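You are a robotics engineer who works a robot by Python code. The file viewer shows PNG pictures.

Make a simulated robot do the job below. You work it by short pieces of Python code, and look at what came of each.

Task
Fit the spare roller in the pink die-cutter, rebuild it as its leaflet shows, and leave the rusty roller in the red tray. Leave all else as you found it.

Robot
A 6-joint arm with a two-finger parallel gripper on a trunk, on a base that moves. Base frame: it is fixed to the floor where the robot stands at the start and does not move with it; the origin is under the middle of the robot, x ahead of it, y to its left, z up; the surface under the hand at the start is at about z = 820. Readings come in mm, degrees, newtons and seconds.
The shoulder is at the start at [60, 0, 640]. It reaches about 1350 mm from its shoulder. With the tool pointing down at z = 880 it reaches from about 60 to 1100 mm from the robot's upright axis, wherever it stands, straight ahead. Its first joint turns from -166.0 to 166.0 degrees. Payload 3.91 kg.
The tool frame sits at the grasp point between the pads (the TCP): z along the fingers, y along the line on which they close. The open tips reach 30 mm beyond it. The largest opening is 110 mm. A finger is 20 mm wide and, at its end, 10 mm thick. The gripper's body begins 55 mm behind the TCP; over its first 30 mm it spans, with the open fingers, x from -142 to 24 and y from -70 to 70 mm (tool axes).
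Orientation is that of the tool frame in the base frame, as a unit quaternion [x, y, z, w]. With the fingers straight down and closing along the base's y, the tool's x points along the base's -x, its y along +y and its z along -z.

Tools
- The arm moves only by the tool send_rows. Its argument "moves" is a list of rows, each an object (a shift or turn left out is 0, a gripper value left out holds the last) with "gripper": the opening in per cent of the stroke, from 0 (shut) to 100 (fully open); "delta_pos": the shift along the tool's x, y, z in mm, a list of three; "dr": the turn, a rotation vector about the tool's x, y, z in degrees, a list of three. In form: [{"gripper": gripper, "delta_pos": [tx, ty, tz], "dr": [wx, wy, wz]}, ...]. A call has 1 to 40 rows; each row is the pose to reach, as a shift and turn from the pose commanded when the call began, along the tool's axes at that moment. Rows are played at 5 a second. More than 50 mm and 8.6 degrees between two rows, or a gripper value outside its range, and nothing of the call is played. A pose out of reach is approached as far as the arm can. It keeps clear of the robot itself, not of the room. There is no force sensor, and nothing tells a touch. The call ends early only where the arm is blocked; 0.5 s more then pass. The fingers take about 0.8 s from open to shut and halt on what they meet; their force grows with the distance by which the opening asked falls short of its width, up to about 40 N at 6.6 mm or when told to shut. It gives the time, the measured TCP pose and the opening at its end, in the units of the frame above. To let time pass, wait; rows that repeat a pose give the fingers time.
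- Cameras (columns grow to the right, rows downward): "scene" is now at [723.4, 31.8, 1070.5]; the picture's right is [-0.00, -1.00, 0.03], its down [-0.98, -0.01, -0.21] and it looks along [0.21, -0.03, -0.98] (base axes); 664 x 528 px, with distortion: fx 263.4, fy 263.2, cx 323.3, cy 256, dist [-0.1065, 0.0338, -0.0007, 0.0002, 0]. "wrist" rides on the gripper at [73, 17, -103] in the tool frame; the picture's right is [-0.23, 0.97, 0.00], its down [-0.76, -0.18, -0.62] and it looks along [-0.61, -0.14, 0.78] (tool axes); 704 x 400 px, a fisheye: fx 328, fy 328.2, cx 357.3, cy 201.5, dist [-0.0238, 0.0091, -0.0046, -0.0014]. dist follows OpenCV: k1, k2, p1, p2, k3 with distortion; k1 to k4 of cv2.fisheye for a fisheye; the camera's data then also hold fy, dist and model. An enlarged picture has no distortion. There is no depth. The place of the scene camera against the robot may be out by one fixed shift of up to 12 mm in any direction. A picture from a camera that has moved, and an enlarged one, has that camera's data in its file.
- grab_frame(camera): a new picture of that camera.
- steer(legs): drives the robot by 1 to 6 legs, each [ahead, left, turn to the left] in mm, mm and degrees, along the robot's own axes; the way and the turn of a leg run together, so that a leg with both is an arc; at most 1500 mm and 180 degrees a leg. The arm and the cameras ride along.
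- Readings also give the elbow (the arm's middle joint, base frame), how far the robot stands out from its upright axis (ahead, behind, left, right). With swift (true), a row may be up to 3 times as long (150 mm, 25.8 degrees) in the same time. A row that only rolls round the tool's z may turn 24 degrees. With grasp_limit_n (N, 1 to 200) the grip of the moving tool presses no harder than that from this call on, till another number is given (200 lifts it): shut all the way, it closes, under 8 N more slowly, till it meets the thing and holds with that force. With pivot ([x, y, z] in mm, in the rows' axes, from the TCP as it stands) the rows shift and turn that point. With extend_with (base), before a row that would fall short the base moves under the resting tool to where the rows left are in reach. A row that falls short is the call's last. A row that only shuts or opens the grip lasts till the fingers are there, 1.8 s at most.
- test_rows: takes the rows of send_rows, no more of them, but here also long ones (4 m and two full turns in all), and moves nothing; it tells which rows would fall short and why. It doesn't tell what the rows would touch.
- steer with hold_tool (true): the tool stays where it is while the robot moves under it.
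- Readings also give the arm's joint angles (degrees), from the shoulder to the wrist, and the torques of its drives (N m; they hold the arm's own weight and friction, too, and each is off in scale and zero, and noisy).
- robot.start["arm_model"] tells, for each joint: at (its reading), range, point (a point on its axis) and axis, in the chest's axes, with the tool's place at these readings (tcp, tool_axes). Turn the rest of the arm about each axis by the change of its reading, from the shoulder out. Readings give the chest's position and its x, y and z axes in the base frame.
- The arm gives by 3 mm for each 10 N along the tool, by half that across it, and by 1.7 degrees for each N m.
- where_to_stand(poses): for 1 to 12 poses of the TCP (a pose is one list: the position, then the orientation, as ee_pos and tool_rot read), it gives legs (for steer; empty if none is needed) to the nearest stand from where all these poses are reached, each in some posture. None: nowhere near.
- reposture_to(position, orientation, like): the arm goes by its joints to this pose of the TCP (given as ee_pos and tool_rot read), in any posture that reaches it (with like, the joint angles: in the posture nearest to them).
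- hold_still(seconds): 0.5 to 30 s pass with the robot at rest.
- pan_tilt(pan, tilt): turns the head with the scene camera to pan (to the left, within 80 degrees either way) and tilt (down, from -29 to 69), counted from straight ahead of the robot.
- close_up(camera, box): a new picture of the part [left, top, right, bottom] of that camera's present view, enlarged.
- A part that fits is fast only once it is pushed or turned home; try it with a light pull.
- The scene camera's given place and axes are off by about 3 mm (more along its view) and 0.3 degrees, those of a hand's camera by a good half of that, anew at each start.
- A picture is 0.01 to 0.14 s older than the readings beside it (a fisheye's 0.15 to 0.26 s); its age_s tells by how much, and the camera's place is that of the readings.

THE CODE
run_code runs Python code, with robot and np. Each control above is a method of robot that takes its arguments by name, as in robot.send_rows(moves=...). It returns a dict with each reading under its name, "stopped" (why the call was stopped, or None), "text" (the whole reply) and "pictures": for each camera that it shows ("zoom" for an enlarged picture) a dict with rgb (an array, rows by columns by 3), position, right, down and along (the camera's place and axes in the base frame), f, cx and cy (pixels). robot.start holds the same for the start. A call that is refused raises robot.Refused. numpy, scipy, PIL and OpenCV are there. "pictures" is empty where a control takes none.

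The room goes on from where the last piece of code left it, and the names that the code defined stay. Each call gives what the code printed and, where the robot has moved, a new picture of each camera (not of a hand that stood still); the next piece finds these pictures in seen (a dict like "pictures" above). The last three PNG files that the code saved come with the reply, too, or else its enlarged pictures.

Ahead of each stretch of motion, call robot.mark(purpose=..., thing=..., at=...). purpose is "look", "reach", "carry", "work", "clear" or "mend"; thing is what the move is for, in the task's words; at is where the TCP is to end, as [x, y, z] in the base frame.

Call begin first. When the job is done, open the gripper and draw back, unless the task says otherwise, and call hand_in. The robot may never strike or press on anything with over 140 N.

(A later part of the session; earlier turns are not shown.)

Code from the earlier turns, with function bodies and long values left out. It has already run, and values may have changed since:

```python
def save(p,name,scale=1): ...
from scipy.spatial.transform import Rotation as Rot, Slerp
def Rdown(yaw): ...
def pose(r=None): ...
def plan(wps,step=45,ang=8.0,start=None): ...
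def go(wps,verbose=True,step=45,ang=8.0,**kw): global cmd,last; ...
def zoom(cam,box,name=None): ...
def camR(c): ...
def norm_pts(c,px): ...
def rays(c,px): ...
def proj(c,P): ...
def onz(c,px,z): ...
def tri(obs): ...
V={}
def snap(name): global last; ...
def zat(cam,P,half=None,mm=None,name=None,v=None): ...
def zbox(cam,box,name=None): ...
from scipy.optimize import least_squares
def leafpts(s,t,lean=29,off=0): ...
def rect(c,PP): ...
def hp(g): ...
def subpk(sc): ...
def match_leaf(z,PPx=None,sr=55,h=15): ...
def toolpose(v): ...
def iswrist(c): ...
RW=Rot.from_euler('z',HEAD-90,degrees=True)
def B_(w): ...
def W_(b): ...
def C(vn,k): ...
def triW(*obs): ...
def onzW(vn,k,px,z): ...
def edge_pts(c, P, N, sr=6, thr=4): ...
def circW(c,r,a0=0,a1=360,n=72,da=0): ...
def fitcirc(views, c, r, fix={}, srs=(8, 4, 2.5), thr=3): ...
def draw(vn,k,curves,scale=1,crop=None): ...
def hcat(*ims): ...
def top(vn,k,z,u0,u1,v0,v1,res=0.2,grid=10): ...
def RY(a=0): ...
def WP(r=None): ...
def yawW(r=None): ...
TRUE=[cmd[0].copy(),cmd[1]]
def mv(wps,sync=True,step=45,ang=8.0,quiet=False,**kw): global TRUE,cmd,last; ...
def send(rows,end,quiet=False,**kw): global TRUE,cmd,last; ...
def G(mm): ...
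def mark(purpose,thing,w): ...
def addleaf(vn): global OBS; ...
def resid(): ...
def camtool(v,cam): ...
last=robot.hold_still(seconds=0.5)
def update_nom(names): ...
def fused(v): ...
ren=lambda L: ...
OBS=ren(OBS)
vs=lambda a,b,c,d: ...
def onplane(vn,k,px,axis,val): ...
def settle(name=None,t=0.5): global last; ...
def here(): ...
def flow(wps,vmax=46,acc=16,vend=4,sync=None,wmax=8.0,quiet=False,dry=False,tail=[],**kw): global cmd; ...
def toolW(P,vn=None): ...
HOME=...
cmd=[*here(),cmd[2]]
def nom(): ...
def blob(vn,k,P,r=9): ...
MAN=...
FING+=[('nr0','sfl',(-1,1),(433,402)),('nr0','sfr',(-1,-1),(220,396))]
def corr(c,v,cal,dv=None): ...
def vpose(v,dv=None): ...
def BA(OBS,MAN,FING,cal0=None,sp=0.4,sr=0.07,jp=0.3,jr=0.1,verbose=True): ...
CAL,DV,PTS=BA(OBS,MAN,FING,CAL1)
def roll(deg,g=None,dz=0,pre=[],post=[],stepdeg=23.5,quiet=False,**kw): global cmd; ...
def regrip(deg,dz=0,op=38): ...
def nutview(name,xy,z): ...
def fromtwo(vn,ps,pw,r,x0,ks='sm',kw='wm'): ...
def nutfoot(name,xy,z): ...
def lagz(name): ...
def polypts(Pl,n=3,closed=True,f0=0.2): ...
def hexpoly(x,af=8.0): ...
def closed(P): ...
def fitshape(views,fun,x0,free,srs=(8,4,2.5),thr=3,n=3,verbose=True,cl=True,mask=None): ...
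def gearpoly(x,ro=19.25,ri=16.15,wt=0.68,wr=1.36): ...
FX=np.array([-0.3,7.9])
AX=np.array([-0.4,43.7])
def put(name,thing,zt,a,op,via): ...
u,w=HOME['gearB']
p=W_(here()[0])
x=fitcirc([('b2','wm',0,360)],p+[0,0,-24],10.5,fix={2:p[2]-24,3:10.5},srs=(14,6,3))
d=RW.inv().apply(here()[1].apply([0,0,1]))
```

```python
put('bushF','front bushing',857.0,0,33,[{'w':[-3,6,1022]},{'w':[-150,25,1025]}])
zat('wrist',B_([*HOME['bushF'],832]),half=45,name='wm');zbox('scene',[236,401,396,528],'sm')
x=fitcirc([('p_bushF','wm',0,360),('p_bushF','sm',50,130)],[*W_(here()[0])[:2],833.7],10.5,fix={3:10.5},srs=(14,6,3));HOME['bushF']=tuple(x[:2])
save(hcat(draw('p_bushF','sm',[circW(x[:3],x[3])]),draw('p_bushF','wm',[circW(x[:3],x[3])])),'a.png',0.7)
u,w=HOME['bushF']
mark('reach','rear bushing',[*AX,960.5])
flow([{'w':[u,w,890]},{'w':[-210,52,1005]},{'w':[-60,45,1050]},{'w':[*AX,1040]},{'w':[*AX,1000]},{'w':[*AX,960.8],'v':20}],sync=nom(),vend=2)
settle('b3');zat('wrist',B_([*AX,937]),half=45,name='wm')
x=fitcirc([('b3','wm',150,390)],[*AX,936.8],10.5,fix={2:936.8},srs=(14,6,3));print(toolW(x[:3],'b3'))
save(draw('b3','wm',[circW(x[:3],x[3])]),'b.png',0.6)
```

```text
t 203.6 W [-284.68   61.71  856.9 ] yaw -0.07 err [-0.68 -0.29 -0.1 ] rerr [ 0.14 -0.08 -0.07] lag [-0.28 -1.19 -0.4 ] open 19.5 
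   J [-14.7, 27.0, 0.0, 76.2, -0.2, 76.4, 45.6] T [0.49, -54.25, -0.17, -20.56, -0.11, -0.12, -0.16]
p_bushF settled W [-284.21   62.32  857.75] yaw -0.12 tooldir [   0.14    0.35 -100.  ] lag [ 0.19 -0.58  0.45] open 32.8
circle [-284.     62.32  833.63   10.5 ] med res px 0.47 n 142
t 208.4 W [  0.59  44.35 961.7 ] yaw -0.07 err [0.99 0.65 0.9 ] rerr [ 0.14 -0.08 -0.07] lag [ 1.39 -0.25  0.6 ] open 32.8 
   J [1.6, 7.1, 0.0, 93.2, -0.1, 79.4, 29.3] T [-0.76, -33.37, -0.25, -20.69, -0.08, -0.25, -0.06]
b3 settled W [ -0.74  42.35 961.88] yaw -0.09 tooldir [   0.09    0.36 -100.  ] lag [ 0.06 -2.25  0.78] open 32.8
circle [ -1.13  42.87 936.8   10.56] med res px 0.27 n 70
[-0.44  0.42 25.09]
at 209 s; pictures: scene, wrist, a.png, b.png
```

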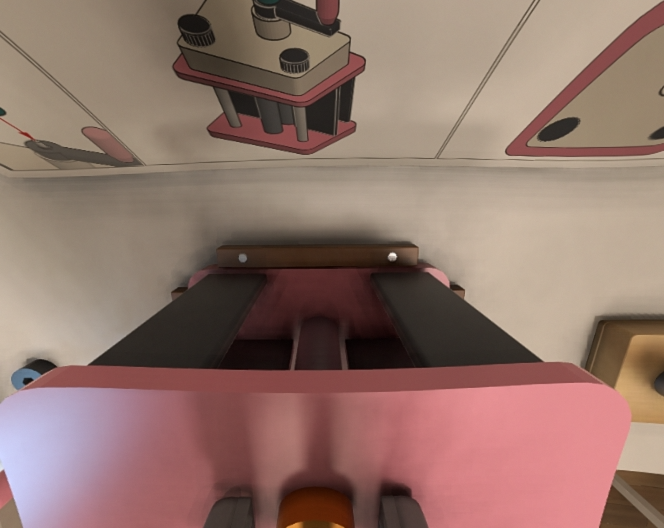

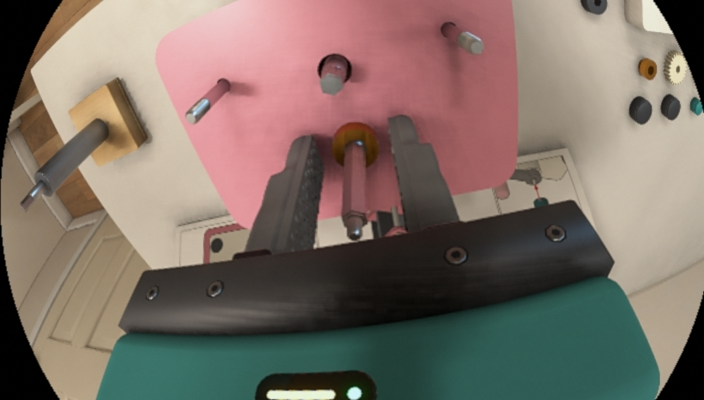

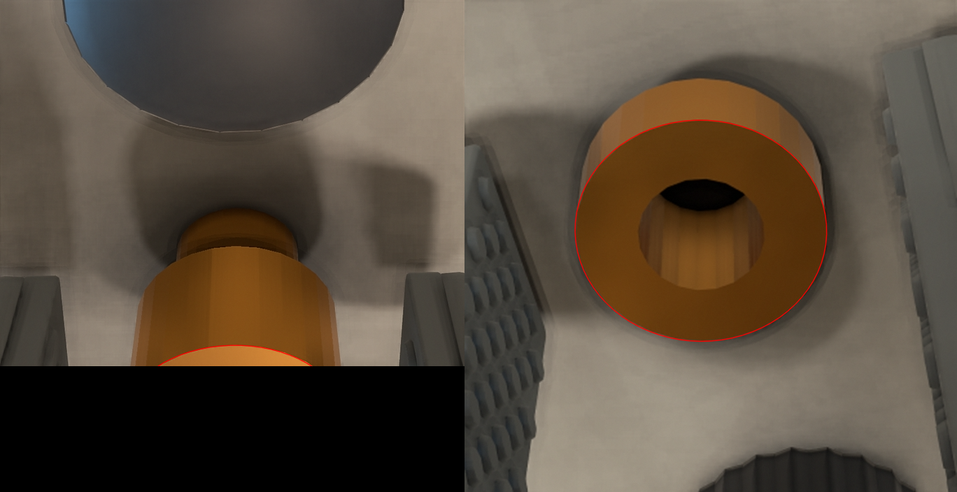

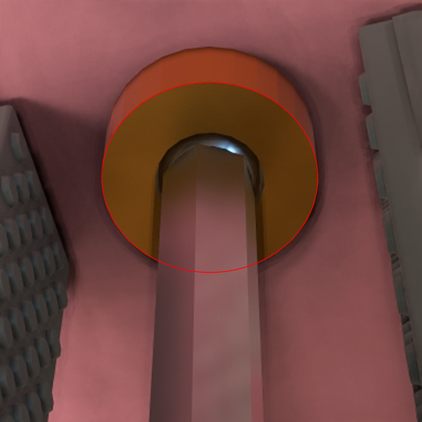

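```python
mark('work','rear bushing',[*AX,1045])
mv([{'g':0}],sync=False,quiet=True)
flow([{'w':[*AX,972],'v':6},{'w':[*AX,1025],'v':12},{'w':[*AX,1046]}],vmax=20)
settle('b4');p=W_(here()[0]);zat('wrist',B_(p+[0,0,-28]),half=45,name='wm');zbox('scene',[236,330,396,457],'sm');zbox('scene',[236,401,396,528],'s2m');zat('wrist',B_([-.4,22,935]),half=50,name='wF')
x=fitcirc([('b4','wm',0,360),('b4','s2m',50,130)],p+[0,0,-24.6],10.5,fix={3:10.5},srs=(14,6,3));print(toolW(x[:3],'b4'))
save(hcat(V['b4']['z']['sm']['rgb'],V['b4']['z']['wF']['rgb']),'a.png',0.75)
```

```text
t 211.9 W [  -0.27   43.25 1047.3 ] yaw -0.18 err [ 0.13 -0.45  1.3 ] rerr [ 0.14 -0.08 -0.18] lag [ 0.53 -1.35  1.  ] open 19.7 
   J [1.5, 6.9, 0.0, 84.6, -0.1, 88.2, 29.4] T [0.05, -33.71, -0.21, -21.25, -0.04, -0.09, -0.13]
b4 settled W [  -0.48   43.25 1047.05] yaw -0.14 tooldir [   0.09    0.31 -100.  ] lag [ 0.32 -1.35  0.75] open 19.7
circle [  -0.46   43.8  1022.78   10.5 ] med res px 0.26 n 58
[-0.47  0.   24.27]
at 212 s; pictures: scene, wrist, a.png
```

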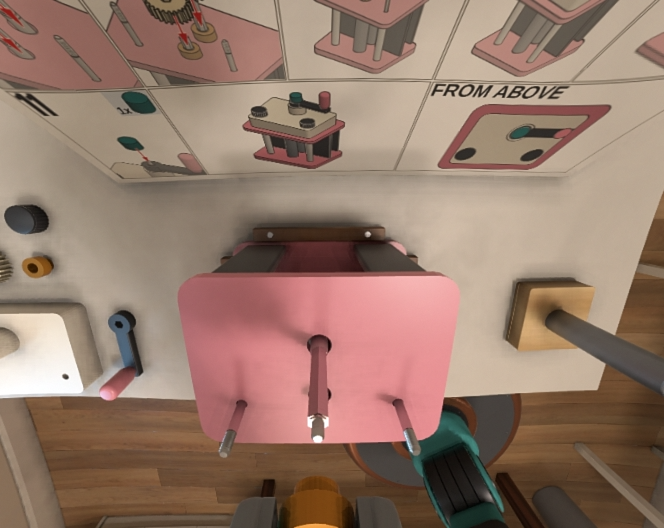

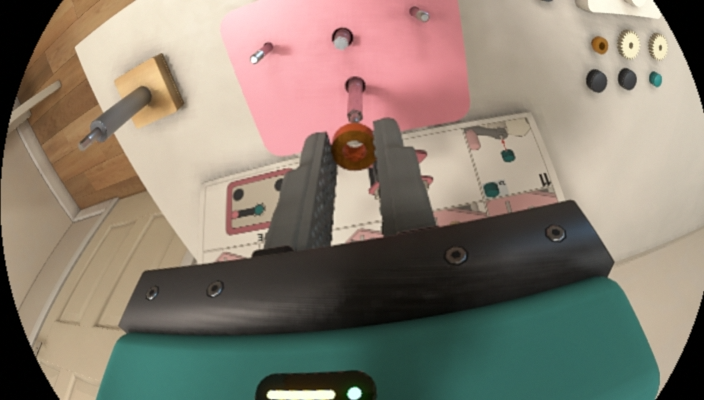

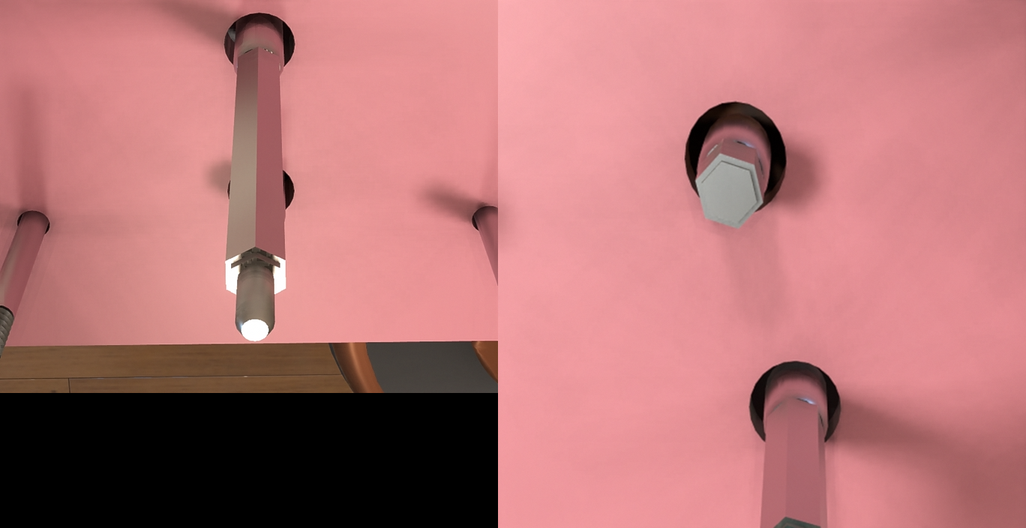

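```python
zbox('scene',[160,260,330,395],'sPL');zbox('scene',[310,260,480,395],'sPR');zbox('scene',[170,370,330,497],'sPL2');zbox('scene',[310,370,470,497],'sPR2')
zbox('wrist',[215,0,325,110],'wPR');zbox('wrist',[380,0,480,100],'wPL')
put('bushB','rear bushing',857.3,0,33,[{'w':[-25,47,1052]},{'w':[-190,85,1030]}])
zat('wrist',B_([*HOME['bushB'],832]),half=45,name='wm');zbox('scene',[236,401,396,528],'sm')
x=fitcirc([('p_bushB','wm',0,360),('p_bushB','sm',50,130)],[*W_(here()[0])[:2],833.7],10.5,fix={3:10.5},srs=(14,6,3));HOME['bushB']=tuple(x[:2])
zbox('wrist',[0,150,170,390],'wbk')
save(hcat(draw('p_bushB','wm',[circW(x[:3],x[3])]),V['p_bushB']['z']['wbk']['rgb']),'a.png',0.9)
```

```text
t 216.1 W [-341.69  157.42  858.4 ] yaw -0.18 err [-1.69 -0.58  1.1 ] rerr [ 0.28 -0.16 -0.18] lag [-1.29 -1.48  0.8 ] open 19.7 
   J [-13.0, 39.4, 0.0, 55.3, -0.2, 84.9, 43.8] T [0.45, -65.02, 0.01, -20.76, -0.09, -0.12, -0.15]
p_bushB settled W [-339.94  158.75  858.2 ] yaw -0.13 tooldir [   0.29    0.28 -100.  ] lag [ 0.46 -0.15  0.6 ] open 32.4
circle [-340.67  158.65  833.41   10.5 ] med res px 0.49 n 144
at 217 s; pictures: scene, wrist, a.png
```

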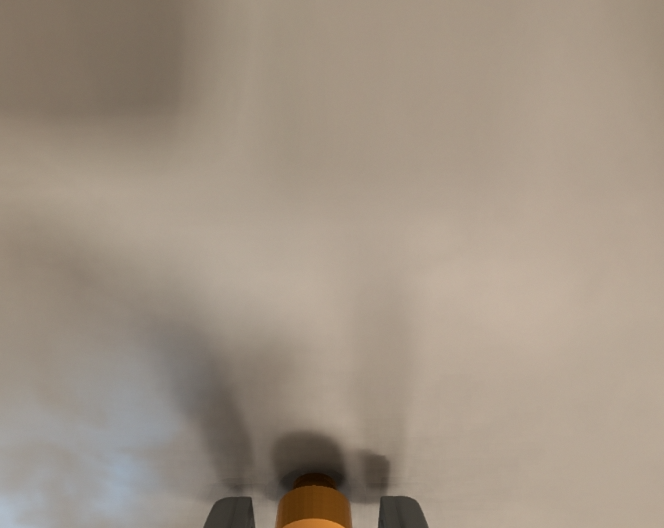

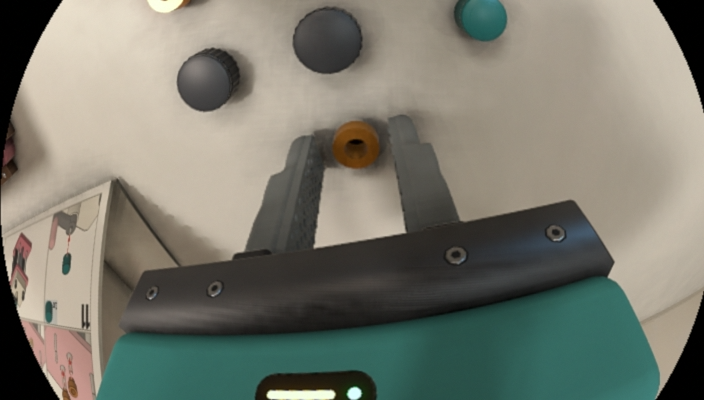

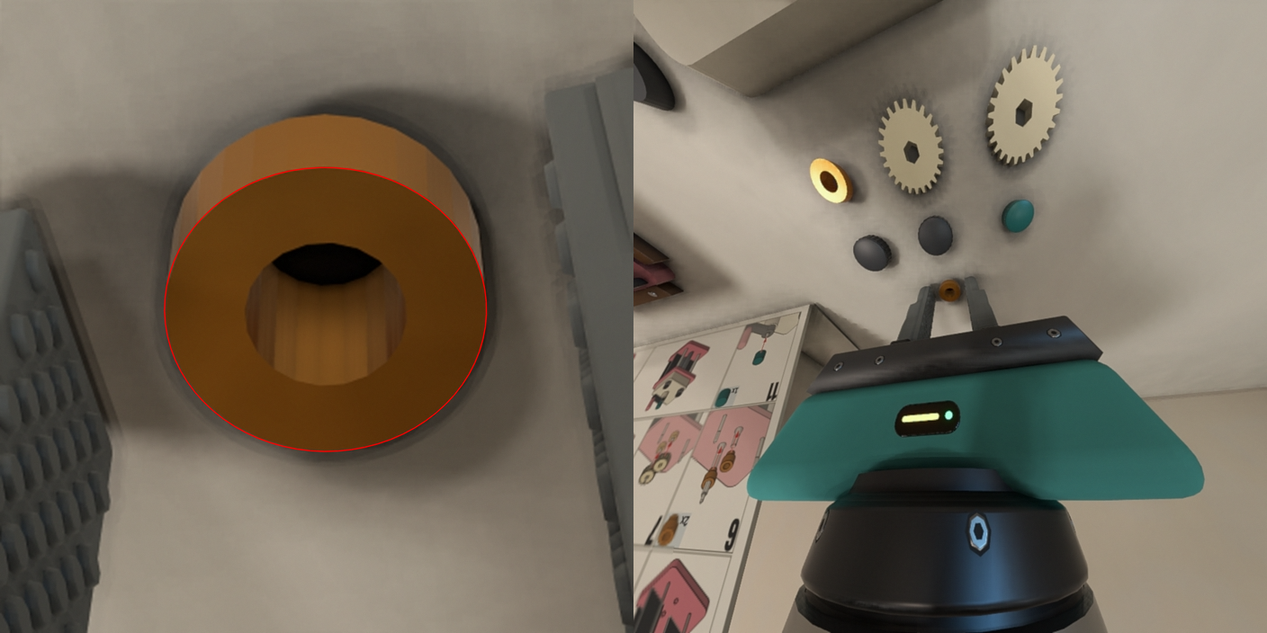

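```python
AM=robot.start['arm_model'];JI=[0,1,3,4,5,6]
def chest():
    A=np.array(last['chest axes']).T;return np.array(last['chest position']),Rot.from_matrix(A)
def fk(q):
    T=np.eye(4);pts=[]
    for i in JI:
        a=np.array(AM['axis'][i]);p=np.array(AM['point'][i]);R=Rot.from_rotvec(a/np.linalg.norm(a)*np.radians(q[i]-AM['at'][i])).as_matrix()
        M=np.eye(4);M[:3,:3]=R;M[:3,3]=p-R@p;pts.append(T[:3,:3]@p+T[:3,3]);T=T@M
    c,Rc=chest()
    return c+Rc.apply(T[:3,:3]@AM['tcp']+T[:3,3]),Rc*Rot.from_matrix(T[:3,:3]@np.array(AM['tool_axes']).T),c+Rc.apply(np.array(pts))
def ik(p,R,q0):
    def f(x):
        q=np.zeros(7);q[JI]=x;a,b,_=fk(q);return np.r_[a-p,np.degrees((b*R.inv()).as_rotvec())*5]
    s=least_squares(f,np.array(q0)[JI]);q=np.zeros(7);q[JI]=s.x;return q,np.abs(s.fun).max()
def simrows(rows,every=2,q=None,start=None):
    q=np.array(last['joint angles']) if q is None else q;p0,R0=start or TRUE
    for i,rw in enumerate(rows):
        p=p0+R0.apply(rw['delta_pos']);R=R0*Rot.from_rotvec(np.radians(rw['dr']));q,e=ik(p,R,q)
        if i%every==0 or i==len(rows)-1:
            pts=W_(fk(q)[2]);print(i,np.round(W_(p)),np.round(q[JI]),'e%.1f'%e,'elbow',np.round(pts[2]),'wrist',np.round(pts[4]))
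    return q
RH=RW*Rot.from_matrix(np.array([[1,0,0],[0,0,-1],[0,1,0]]).T)
def RP(pitch,a=90): return Rot.from_rotvec(RW.apply([np.radians(pitch),0,0]))*RY(a)
print(np.degrees((RP(90).inv()*RH).magnitude()))
for vn,px in (('A',[[2,205.5],[100,203.5],[200,200],[300,196.5]]),): print(onzW(vn,'scene',px,819.7))
print(onzW('nl4','wrist',[[20,168.5],[100,165.5],[200,164]],819.7));print(onzW('cv4','wrist',[[60,92]],819.7))
u,w=HOME['bushB']
WPS=[{'w':[u,w,895],'a':0},{'w':[-290,80,990],'R':RP(8,20)},{'w':[-150,-70,1020],'R':RP(45,65),'g':G(30)},{'w':[-30,-140,960],'R':RP(82,88)},{'w':[0,-125,930],'R':RH},{'w':[0,-90,926]}]
rows=flow(WPS,sync=nom(),dry=True);print(len(rows));qH=simrows(rows)
print(robot.test_rows(moves=rows)['text'])
for P in ([0,-40,926],[0,-40,1005],[-250,-134,1005],[-490,-134,823]):
    qH,e=ik(B_(P),RH,qH);print(P,np.round(qH[JI]),e)
```

```text
5.508882304545857e-15
[[-600.14 -106.05  819.7 ]
 [-401.37 -107.86  819.7 ]
 [-198.83 -109.86  819.7 ]
 [ -12.82 -109.81  819.7 ]]
[[-597.32 -104.89  819.7 ]
 [-371.32 -105.61  819.7 ]
 [-214.25 -105.38  819.7 ]]
[[-128.66  -96.61  819.7 ]]
22
0 [-341.  159.  873.] [-13.  40.  53.   0.  87.  44.] e0.0 elbow [  38. -238. 1063.] wrist [-341.  159. 1078.]
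2 [-330.  141.  940.] [-14.  37.  52.  -2.  89.  37.] e0.0 elbow [  51. -260. 1087.] wrist [-331.  130. 1145.]
4 [-291.   82.  990.] [-15.  27.  63.  -6.  84.  27.] e0.0 elbow [ 103. -327. 1148.] wrist [-291.   53. 1193.]
6 [-255.   36. 1004.] [-18.  19.  75. -16.  77.  20.] e0.0 elbow [ 149. -387. 1187.] wrist [-265.  -26. 1199.]
8 [-218.   -7. 1014.] [-21.  11.  86. -26.  70.  15.] e0.0 elbow [ 200. -442. 1213.] wrist [-231. -103. 1195.]
10 [-179.  -45. 1019.] [-23.   4.  96. -36.  63.  11.] e0.0 elbow [ 257. -491. 1229.] wrist [-187. -171. 1181.]
12 [-139.  -78. 1019.] [-26.  -3. 106. -49.  57.  10.] e0.0 elbow [ 312. -531. 1235.] wrist [-142. -232. 1155.]
14 [ -99. -111. 1005.] [-29.  -8. 117. -68.  57.  19.] e0.0 elbow [ 356. -558. 1234.] wrist [-105. -292. 1101.]
16 [ -55. -135.  977.] [-31. -12. 128. -88.  59.  28.] e0.0 elbow [ 391. -576. 1231.] wrist [ -59. -333. 1030.]
18 [  -7. -132.  939.] [ -28.  -13.  138. -107.   63.   40.] e0.0 elbow [ 395. -583. 1230.] wrist [  -7. -337.  949.]
20 [ -0. -98. 926.] [ -23.  -10.  138. -115.   63.   45.] e0.0 elbow [ 367. -571. 1233.] wrist [  -0. -303.  927.]
21 [ -0. -89. 926.] [ -22.   -9.  138. -115.   62.   45.] e0.0 elbow [ 363. -569. 1233.] wrist [  -0. -294.  926.]
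every row is in reach
[0, -40, 926] [ -17.   -6.  135. -120.   59.   48.] 3.375077994860476e-13
[0, -40, 1005] [ -17.  -10.  129. -114.   54.   37.] 5.684341886080801e-13
[-250, -134, 1005] [ -40.    6.  113. -100.   73.   30.] 1.7053025658242404e-12
[-490, -134, 823] [-45.  34.  92. -98.  79.  37.] 3.410605131648481e-13
at 217 s; pictures: scene, wrist
```

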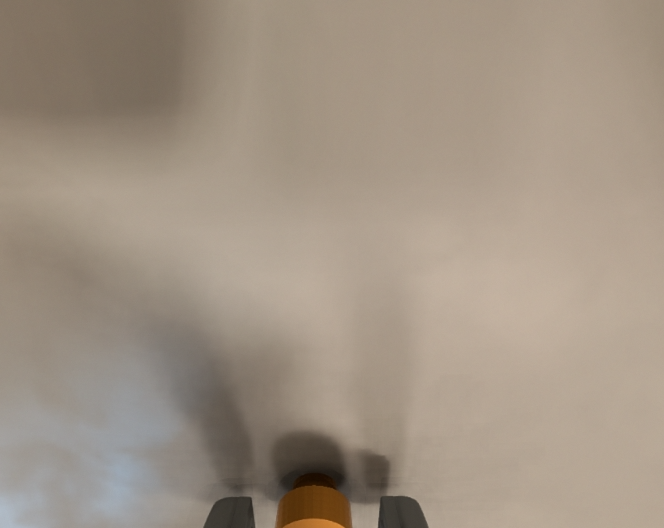

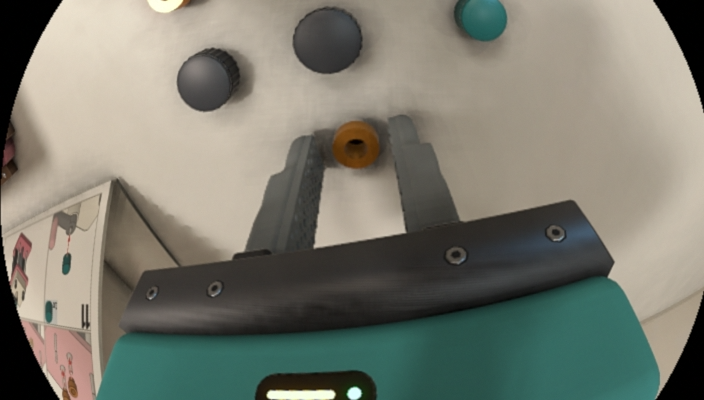

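```python
mark('reach','top plate',[0,-40,926])
flow(WPS,sync=nom())
def settle(name=None,t=0.5):
    global last
    last=robot.hold_still(seconds=t)
    if name:
        v=snap(name);p,R=vpose(v)
        print(name,'settled W',W_(p),'rot vs cmd',RW.inv().apply(np.degrees((R*cmd[1].inv()).as_rotvec())),'lag',RW.inv().apply(p-TRUE[0]),'open',last['opening'])
        return v
settle('pl0')
zat('scene',B_([0,-10,926]),half=110,name='sm');zat('wrist',B_([0,-10,926]),half=90,name='wm');
```

```text
t 223.0 W [  0.57 -91.03 927.9 ] yaw 90.04 err [ 0.57 -1.03  1.9 ] rerr [ 0.03 -0.11  0.04] lag [ 0.97 -1.93  1.6 ] open 30.3 
   J [-22.2, -9.3, 0.0, 137.7, -115.1, 62.0, 44.8] T [-0.21, -14.22, -0.2, -18.28, -0.81, 1.01, 0.06]
pl0 settled W [  0.03 -91.28 926.99] rot vs cmd [-0.05 -0.08 -0.03] lag [ 0.43 -2.18  0.69] open 30.3
at 224 s; pictures: scene, wrist, 424_zoom.png, 425_zoom.png
```

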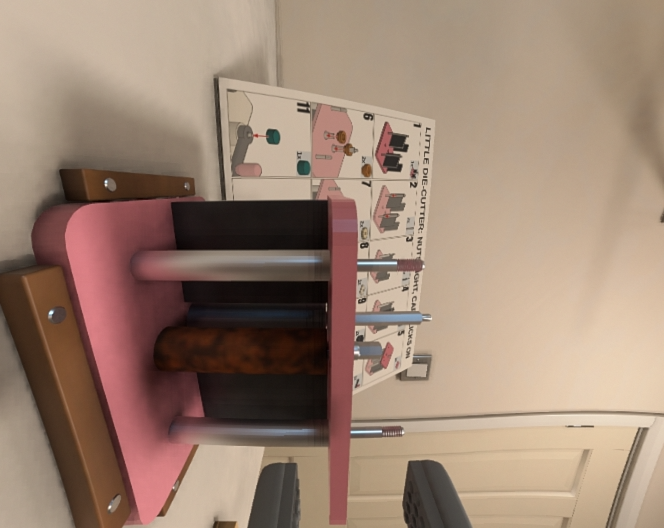

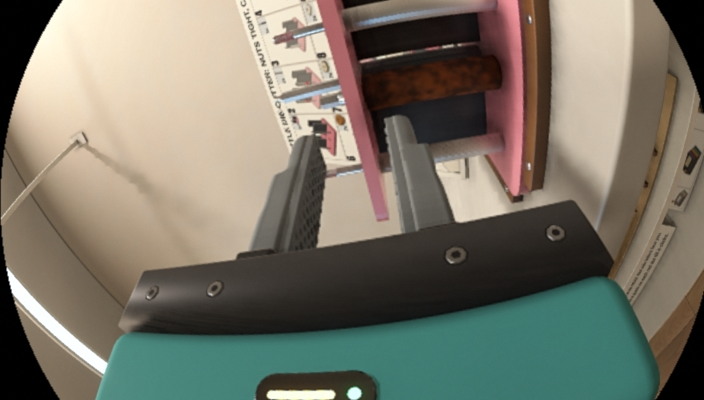

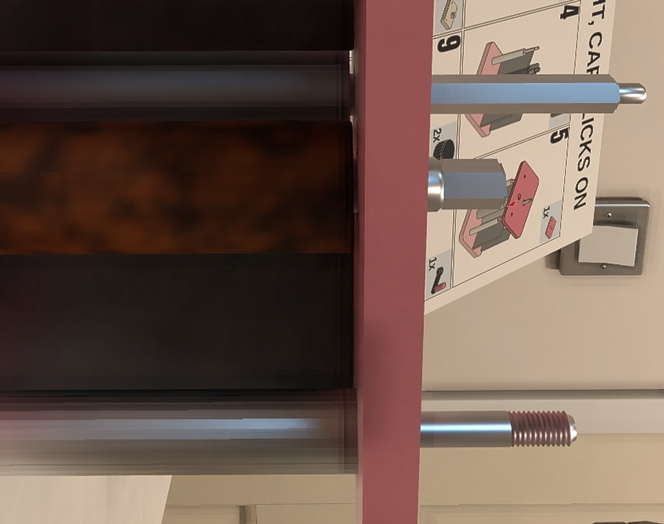

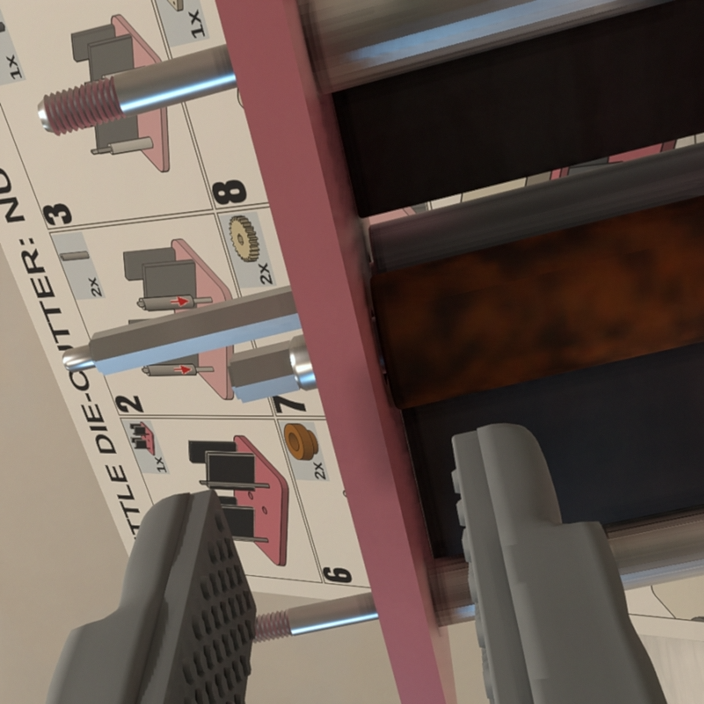

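```python
zbox('scene',[210,70,380,205]);zbox('wrist',[225,0,335,110]);zbox('scene',[0,150,220,340],'sb');zbox('scene',[50,390,230,528],'sb2');zbox('scene',[230,420,390,528],'sfl');zbox('scene',[370,420,530,528],'sfr')
zbox('scene',[290,180,450,307],'sL');zbox('wrist',[470,0,580,110],'wb');zbox('wrist',[470,120,580,230],'wb2');zbox('wrist',[310,140,420,250],'wL');zbox('wrist',[290,0,400,110],'wR')
a=zbox('wrist',[590,60,704,200],'sh1');b=zbox('wrist',[590,170,704,310],'sh2');c=zbox('wrist',[480,20,704,380],'sh3')
save(hcat(a['rgb'],b['rgb']),'a.png');save(c,'b.png')
v=V['pl0']['z'];save(np.vstack([hcat(v['sb']['rgb'],v['sb2']['rgb']),hcat(v['sfl']['rgb'],v['sfr']['rgb'])]),'c.png')
```

```text
at 224 s; pictures: a.png, b.png, c.png
```

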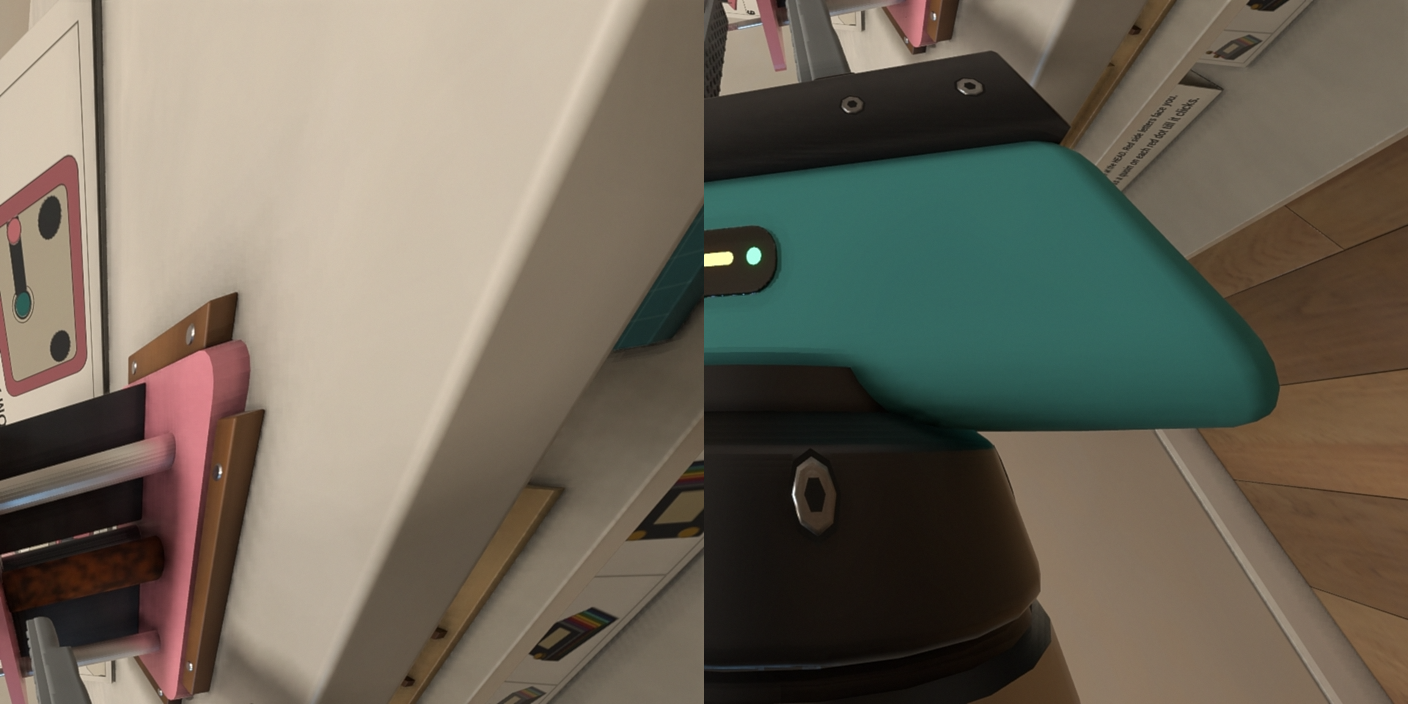

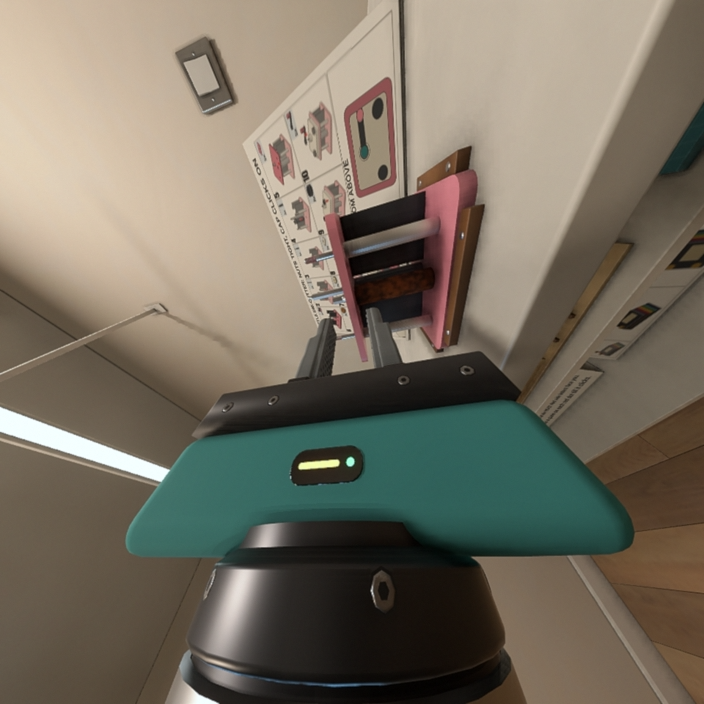

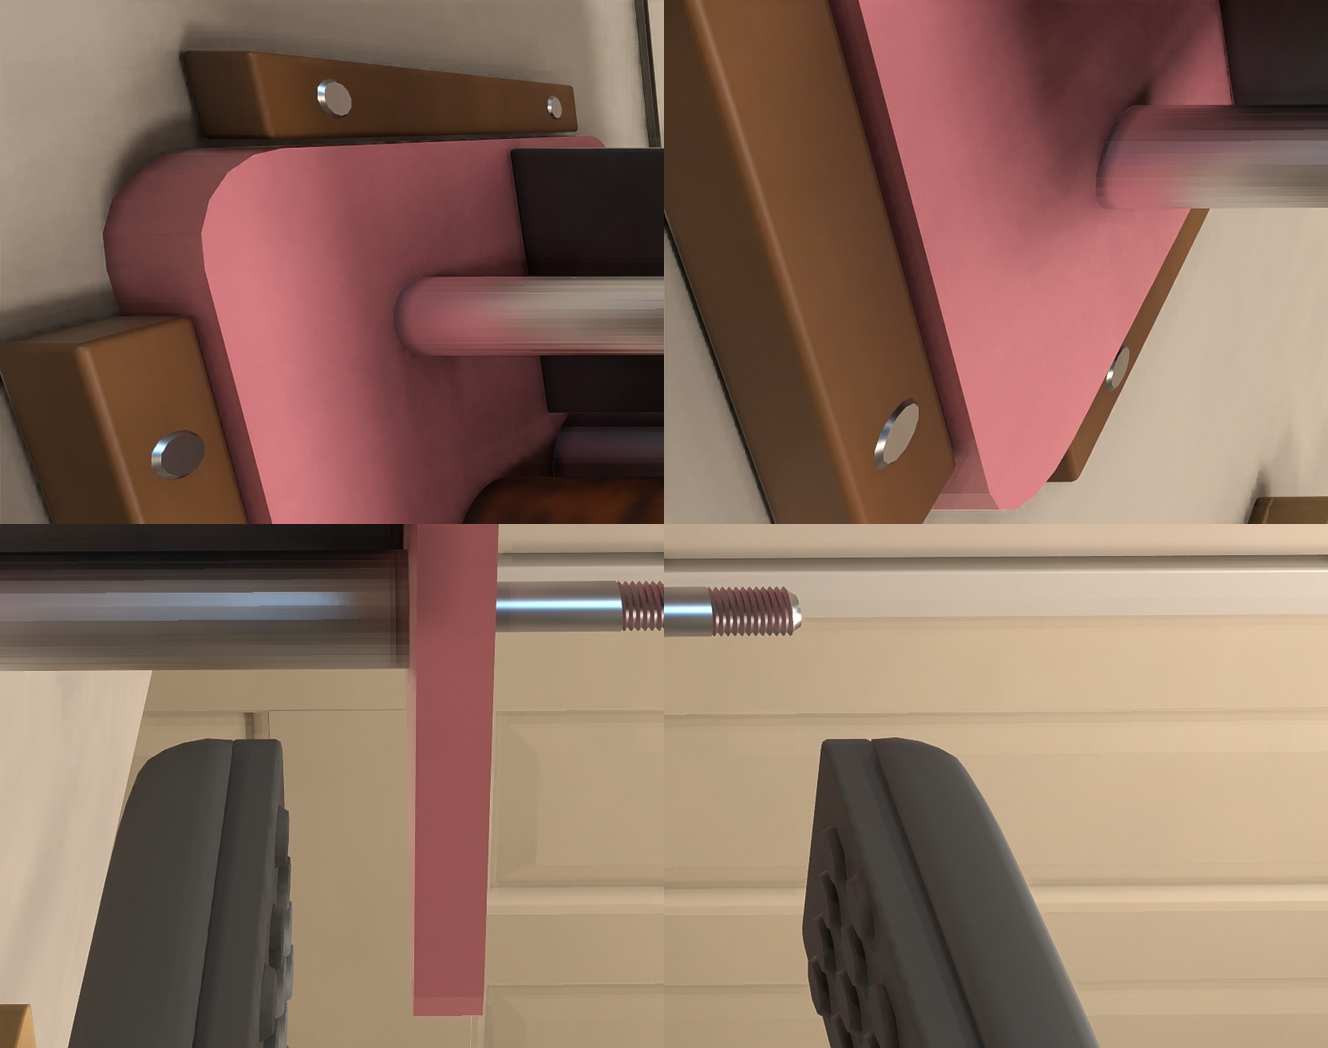

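```python
addleaf('pl0');print()
MAN+=[('pl0','sb','scL',(183,454)),('pl0','sb2','scR',(237,433)),('pl0','sb2','rF',(456,367)),('pl0','sfr','stR',(137,87)),('pl0','wm','stR',(42,114)),('nr5','sm','stR',(407,442)),('cv0','wR','stR',(300,346)),('cv1','wR','stR',(254,374))]
FING+=[('pl0','sfl',(-1,1),(280,215)),('pl0','sfr',(-1,-1),(158,216))]
import inspect
CAL,DV,PTS=BA(OBS,MAN,FING,CAL)
for i,P in PTS.items():
    if isinstance(i,str): print(i,W_(P))
print('plate front face',onplane('pl0','sfl',[[414,100],[495,100],[414,440],[485,440]],1,-34.6))
print('plate front face w',onplane('pl0','wm',[[218,5],[281,5],[398,700],[436,700]],1,-34.6))
print('here',W_(here()[0]))
```

```text
pl0 s2 29; pl0 w3 0; 
rms 0.6841665740973364 n 2279
cal [-2.84  1.98  0.58  0.32 -0.06  0.11 -3.43  0.3  -1.26 -0.15  0.15  0.15 -1.92 -3.17 -6.7 ]
sd  [0.21 0.18 0.37 0.05 0.05 0.08 0.17 0.15 0.37 0.04 0.04 0.08 0.16 0.15 0.27]
fing [-0.39  0.8  -0.14]
A [ 0.17  0.07  0.15 -0.01  0.03  0.04  0.23  0.03 -0.29 -0.06  0.03  0.04]
B [-0.37  0.13  0.19 -0.   -0.    0.   -0.05  0.07  0.04  0.01 -0.03  0.02]
Bw [-0.79  0.85  1.68  0.07  0.31  0.    0.    0.    0.    0.    0.    0.  ]
cap0 [ 0.02  0.1  -0.14  0.   -0.   -0.    0.02  0.05  0.08 -0.   -0.01  0.01]
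cap0w [-0.19  0.13 -0.01  0.01 -0.03 -0.06  0.    0.    0.    0.    0.    0.  ]
cap1 [-0.21  0.26 -0.24  0.04 -0.01 -0.02 -0.25 -0.27 -0.12  0.06 -0.04 -0.01]
cap3 [ 0.    0.   -0.   -0.    0.    0.    0.03  0.03  0.09 -0.   -0.01  0.  ]
cr0 [-0.18 -0.08  0.03  0.03  0.02  0.01 -0.14  0.11  0.2   0.01  0.01 -0.03]
cv0 [-0.04  0.16 -0.07  0.01 -0.   -0.01  0.    0.    0.    0.    0.    0.  ]
cv1 [ 0.16  0.17 -0.11  0.   -0.01 -0.    0.    0.    0.    0.    0.    0.  ]
nr0 [ 0.45 -0.51 -0.04 -0.02 -0.03 -0.03 -0.04 -0.08  0.11  0.02  0.02 -0.08]
nr5 [ 0.14 -0.14  0.21 -0.   -0.   -0.    0.1   0.04 -0.12 -0.    0.03  0.01]
pl0 [-0.1  -0.2  -0.07 -0.03 -0.03 -0.01  0.08  0.03  0.07  0.   -0.02  0.04]
finger res px [-1.07 -1.06  0.7   0.17  0.36 -0.38 -1.13  0.16  0.08  0.3   0.99  0.16 -1.11 -0.13 -0.18  0.1   0.77  0.65 -0.26  2.01 -0.46 -0.61  1.44 -0.29  0.87  0.68
  1.02 -0.63]
bL [-44.89  92.67 830.27]
bR [ 42.93  92.89 832.29]
pin [ -1.07  43.53 992.09]
rF [ 86.08  -7.11 830.28]
scL [-44.59 -41.02 830.24]
scR [ 43.59 -40.82 830.36]
sp [239.37   6.47 958.08]
stR [ 50.09  -0.17 965.34]
tc [ 339.48 -102.06  818.62]
plate front face [[ 12.26 -34.6  921.29]
 [ 12.33 -34.6  929.52]
 [ 60.59 -34.6  921.57]
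 [ 60.7  -34.6  929.61]]
plate front face w [[ 59.79 -34.6  929.31]
 [ 58.02 -34.6  921.77]
 [-50.49 -34.6  929.8 ]
 [-52.09 -34.6  923.  ]]
here [  0.25 -91.26 926.92]
at 224 s; pictures: none, as the robot has not moved
```

```python
flow([{'w':[-0.3,-65,925.2],'R':RH},{'w':[-0.3,-41.5,925.2]}],sync=nom(),vmax=22,vend=2)
settle('pl1')
mv([{'g':0}],sync=False)
settle('pl2')
def plviews():
    zbox('scene',[255,150,455,310],'sL');zbox('scene',[255,280,455,440],'sM');zbox('scene',[255,400,415,528],'sR');zbox('wrist',[300,150,420,270],'wL');zbox('wrist',[290,0,410,120],'wR');zbox('wrist',[300,70,420,190],'wM')
plviews();v=V['pl2']['z']
save(np.vstack([hcat(v['sL']['rgb'],v['sM']['rgb'],v['sR']['rgb']),hcat(v['wL']['rgb'],v['wM']['rgb'],v['wR']['rgb'])[:,:1992]]),'a.png',0.75)
```

```text
t 224.9 W [ -0.7  -41.04 925.8 ] yaw 90.04 err [-0.4   0.46  0.6 ] rerr [ 0.03 -0.11  0.04] lag [ 0.   -0.44  0.3 ] open 30.3 
   J [-17.2, -6.1, 0.0, 134.9, -119.5, 58.7, 47.3] T [0.23, -16.91, -0.21, -18.87, -0.84, 0.95, 0.05]
pl1 settled W [ -0.87 -41.96 925.56] rot vs cmd [-0.04 -0.04  0.04] lag [-0.17 -1.36  0.06] open 30.3
t 225.9 W [ -0.66 -40.9  925.7 ] yaw 90.04 err [-0.36  0.6   0.5 ] rerr [ 0.03 -0.11  0.04] lag [ 0.04 -0.3   0.2 ] open 7.3 
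   J [-17.2, -6.1, 0.0, 134.9, -119.5, 58.7, 47.3] T [-0.61, -16.35, -0.13, -18.23, -0.83, 1.0, 0.03]
pl2 settled W [ -0.92 -42.   925.41] rot vs cmd [-0.02 -0.05  0.03] lag [-0.22 -1.4  -0.09] open 7.2
at 226 s; pictures: scene, wrist, a.png
```

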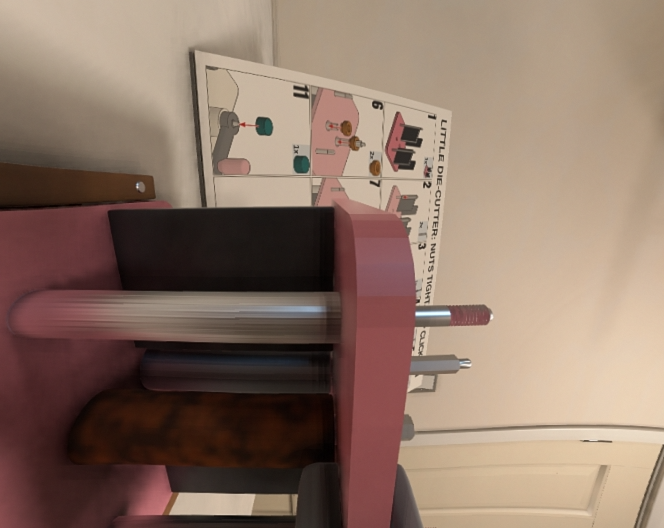

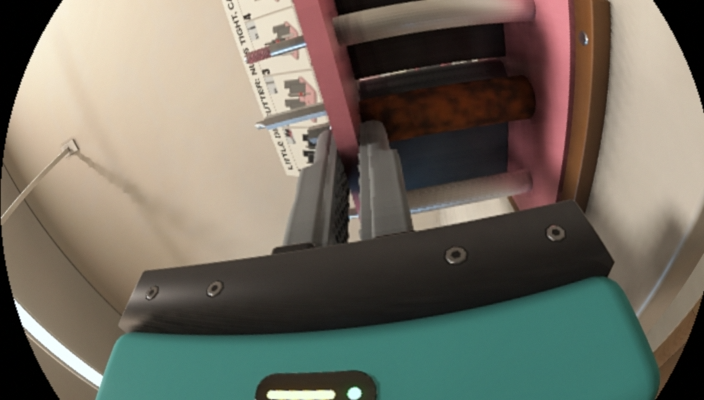

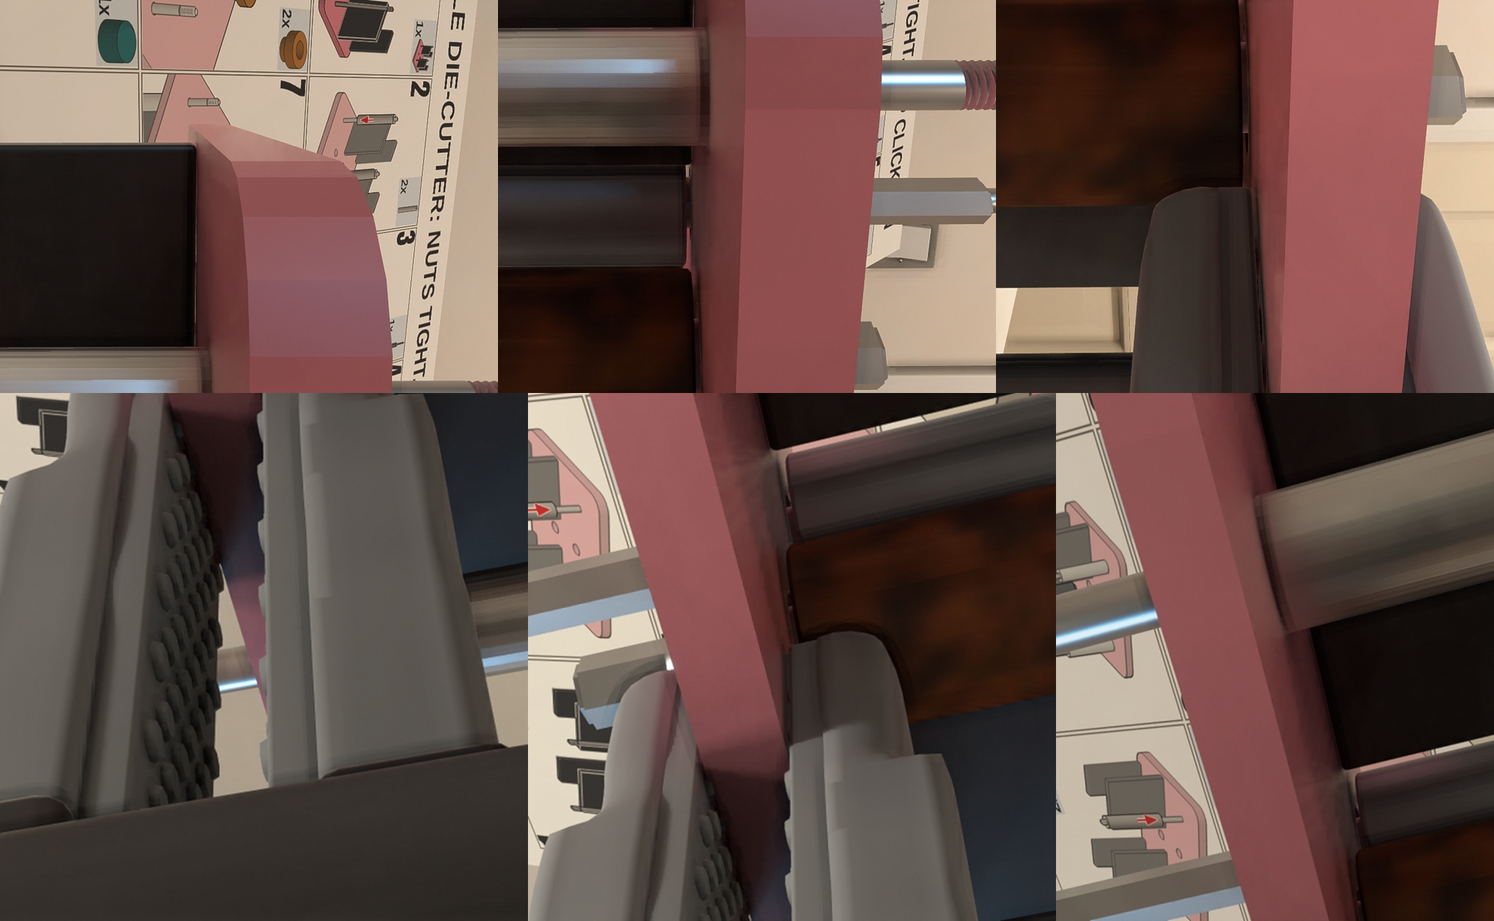

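```python
zbox('wrist',[250,0,400,40],'wR2')
PG=np.array([-0.3,-41.5])
mark('work','top plate',[*PG,1010])
flow([{'w':[*PG,935],'v':5},{'w':[*PG,975],'v':9}],vmax=20,vend=3)
settle('pl3');plviews();zbox('wrist',[250,0,400,40],'wR2');v=V['pl3']['z']
save(np.vstack([hcat(v['sL']['rgb'],v['sM']['rgb'],v['sR']['rgb']),hcat(v['wR2']['rgb'],v['wM']['rgb'],v['wR']['rgb'])[:,:1992]]),'a.png',0.75)
```

```text
t 228.5 W [ -0.91 -41.86 975.4 ] yaw 89.97 err [-0.61 -0.36  0.4 ] rerr [-0.21  0.12 -0.03] lag [-0.21 -1.26  0.1 ] open 7.2 
   J [-17.2, -9.0, 0.0, 131.6, -115.9, 55.7, 40.9] T [-0.12, -16.29, -0.06, -20.66, -1.13, 1.23, 0.01]
pl3 settled W [ -1.74 -42.31 974.53] rot vs cmd [-0.15  0.1  -0.01] lag [-1.04 -1.71 -0.77] open 7.2
at 229 s; pictures: scene, wrist, a.png
```

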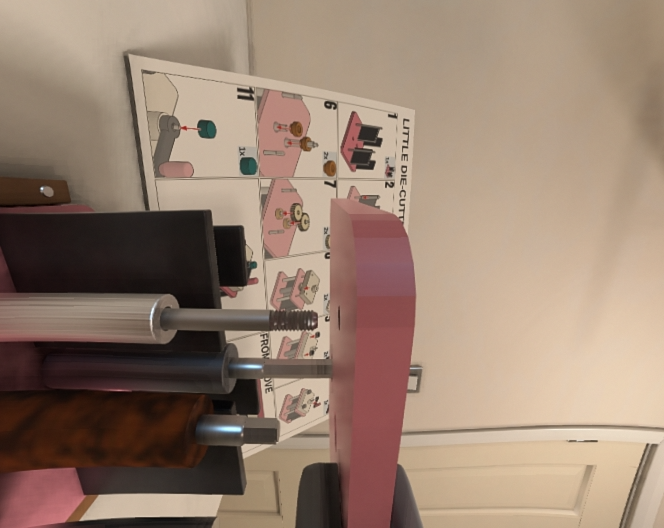

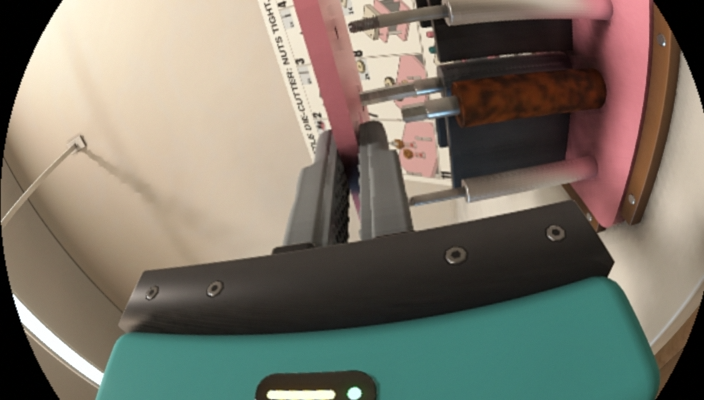

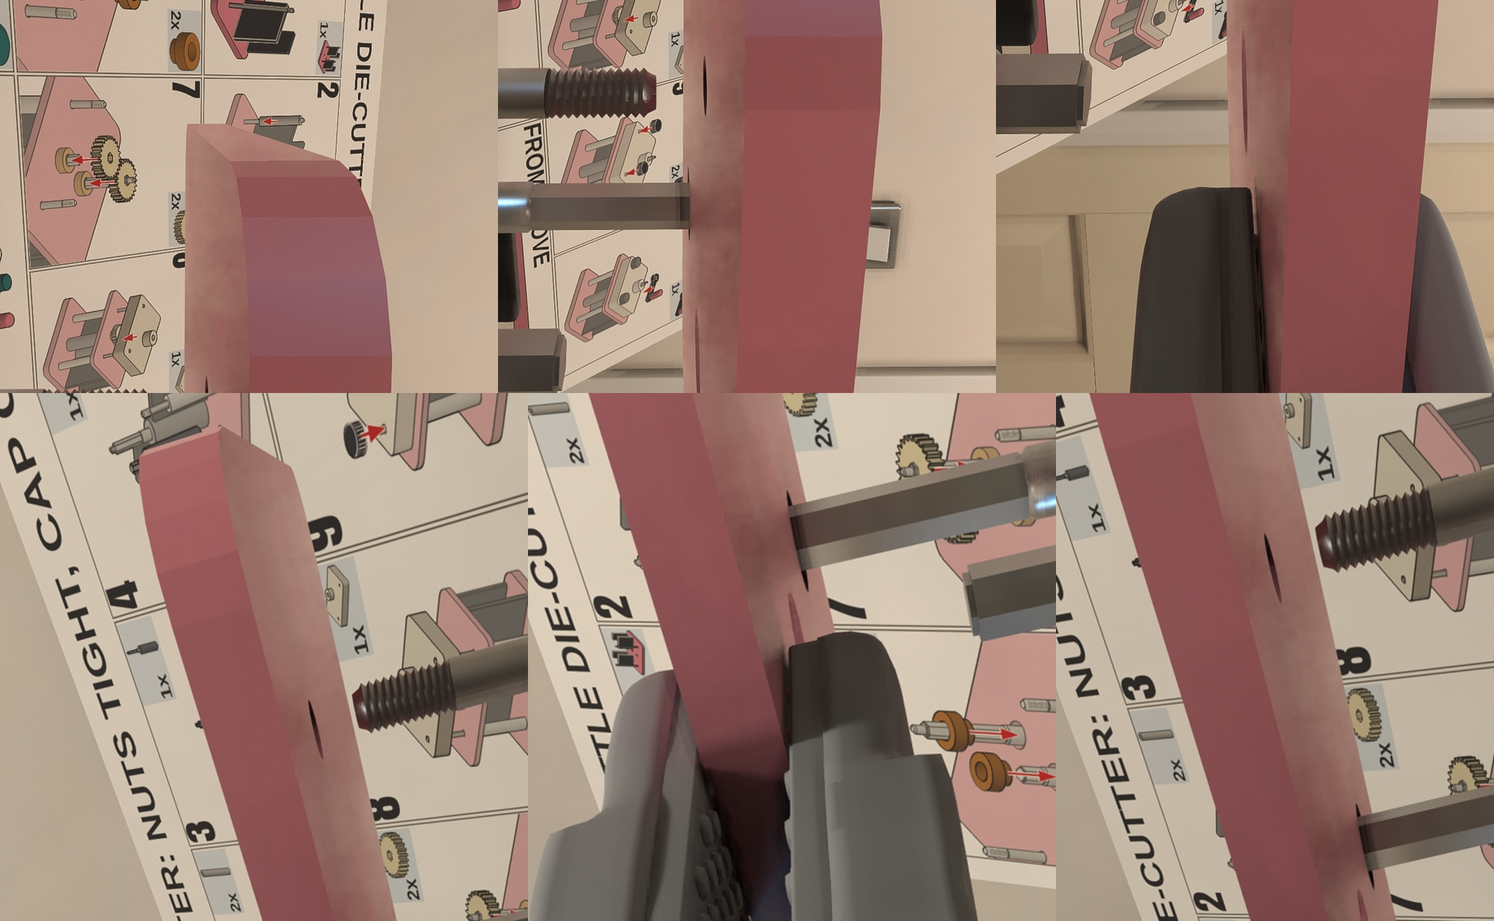

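```python
mark('carry','top plate',[-490,-141,824])
flow([{'w':[*PG,1000],'v':12},{'w':[PG[0]-2,PG[1]-1,1015]},{'w':[-200,-100,1010]},{'w':[-470,-141,910]},{'w':[-490,-143,870]},{'w':[-490,-143,845]}],vmax=42,acc=12)
settle('pl4')
a=zbox('wrist',[340,60,500,220],'wM');b=zbox('wrist',[480,20,704,260],'sh');c=zbox('scene',[130,260,430,500],'sM')
save(hcat(a['rgb'],c['rgb']),'a.png');save(b,'b.png')
```

```text
t 233.9 W [-490.88 -143.17  844.3 ] yaw 89.93 err [-0.88 -0.17 -0.7 ] rerr [-0.14  0.08 -0.07] lag [-0.48 -1.07 -1.  ] open 7.2 
   J [-45.9, 32.3, 0.0, 91.5, -97.5, 79.0, 34.9] T [0.35, -58.6, -0.29, -19.55, -1.57, 0.96, 0.0]
pl4 settled W [-490.56 -142.82  844.99] rot vs cmd [-0.12  0.09 -0.01] lag [-0.16 -0.72 -0.31] open 7.2
at 234 s; pictures: scene, wrist, a.png, b.png
```

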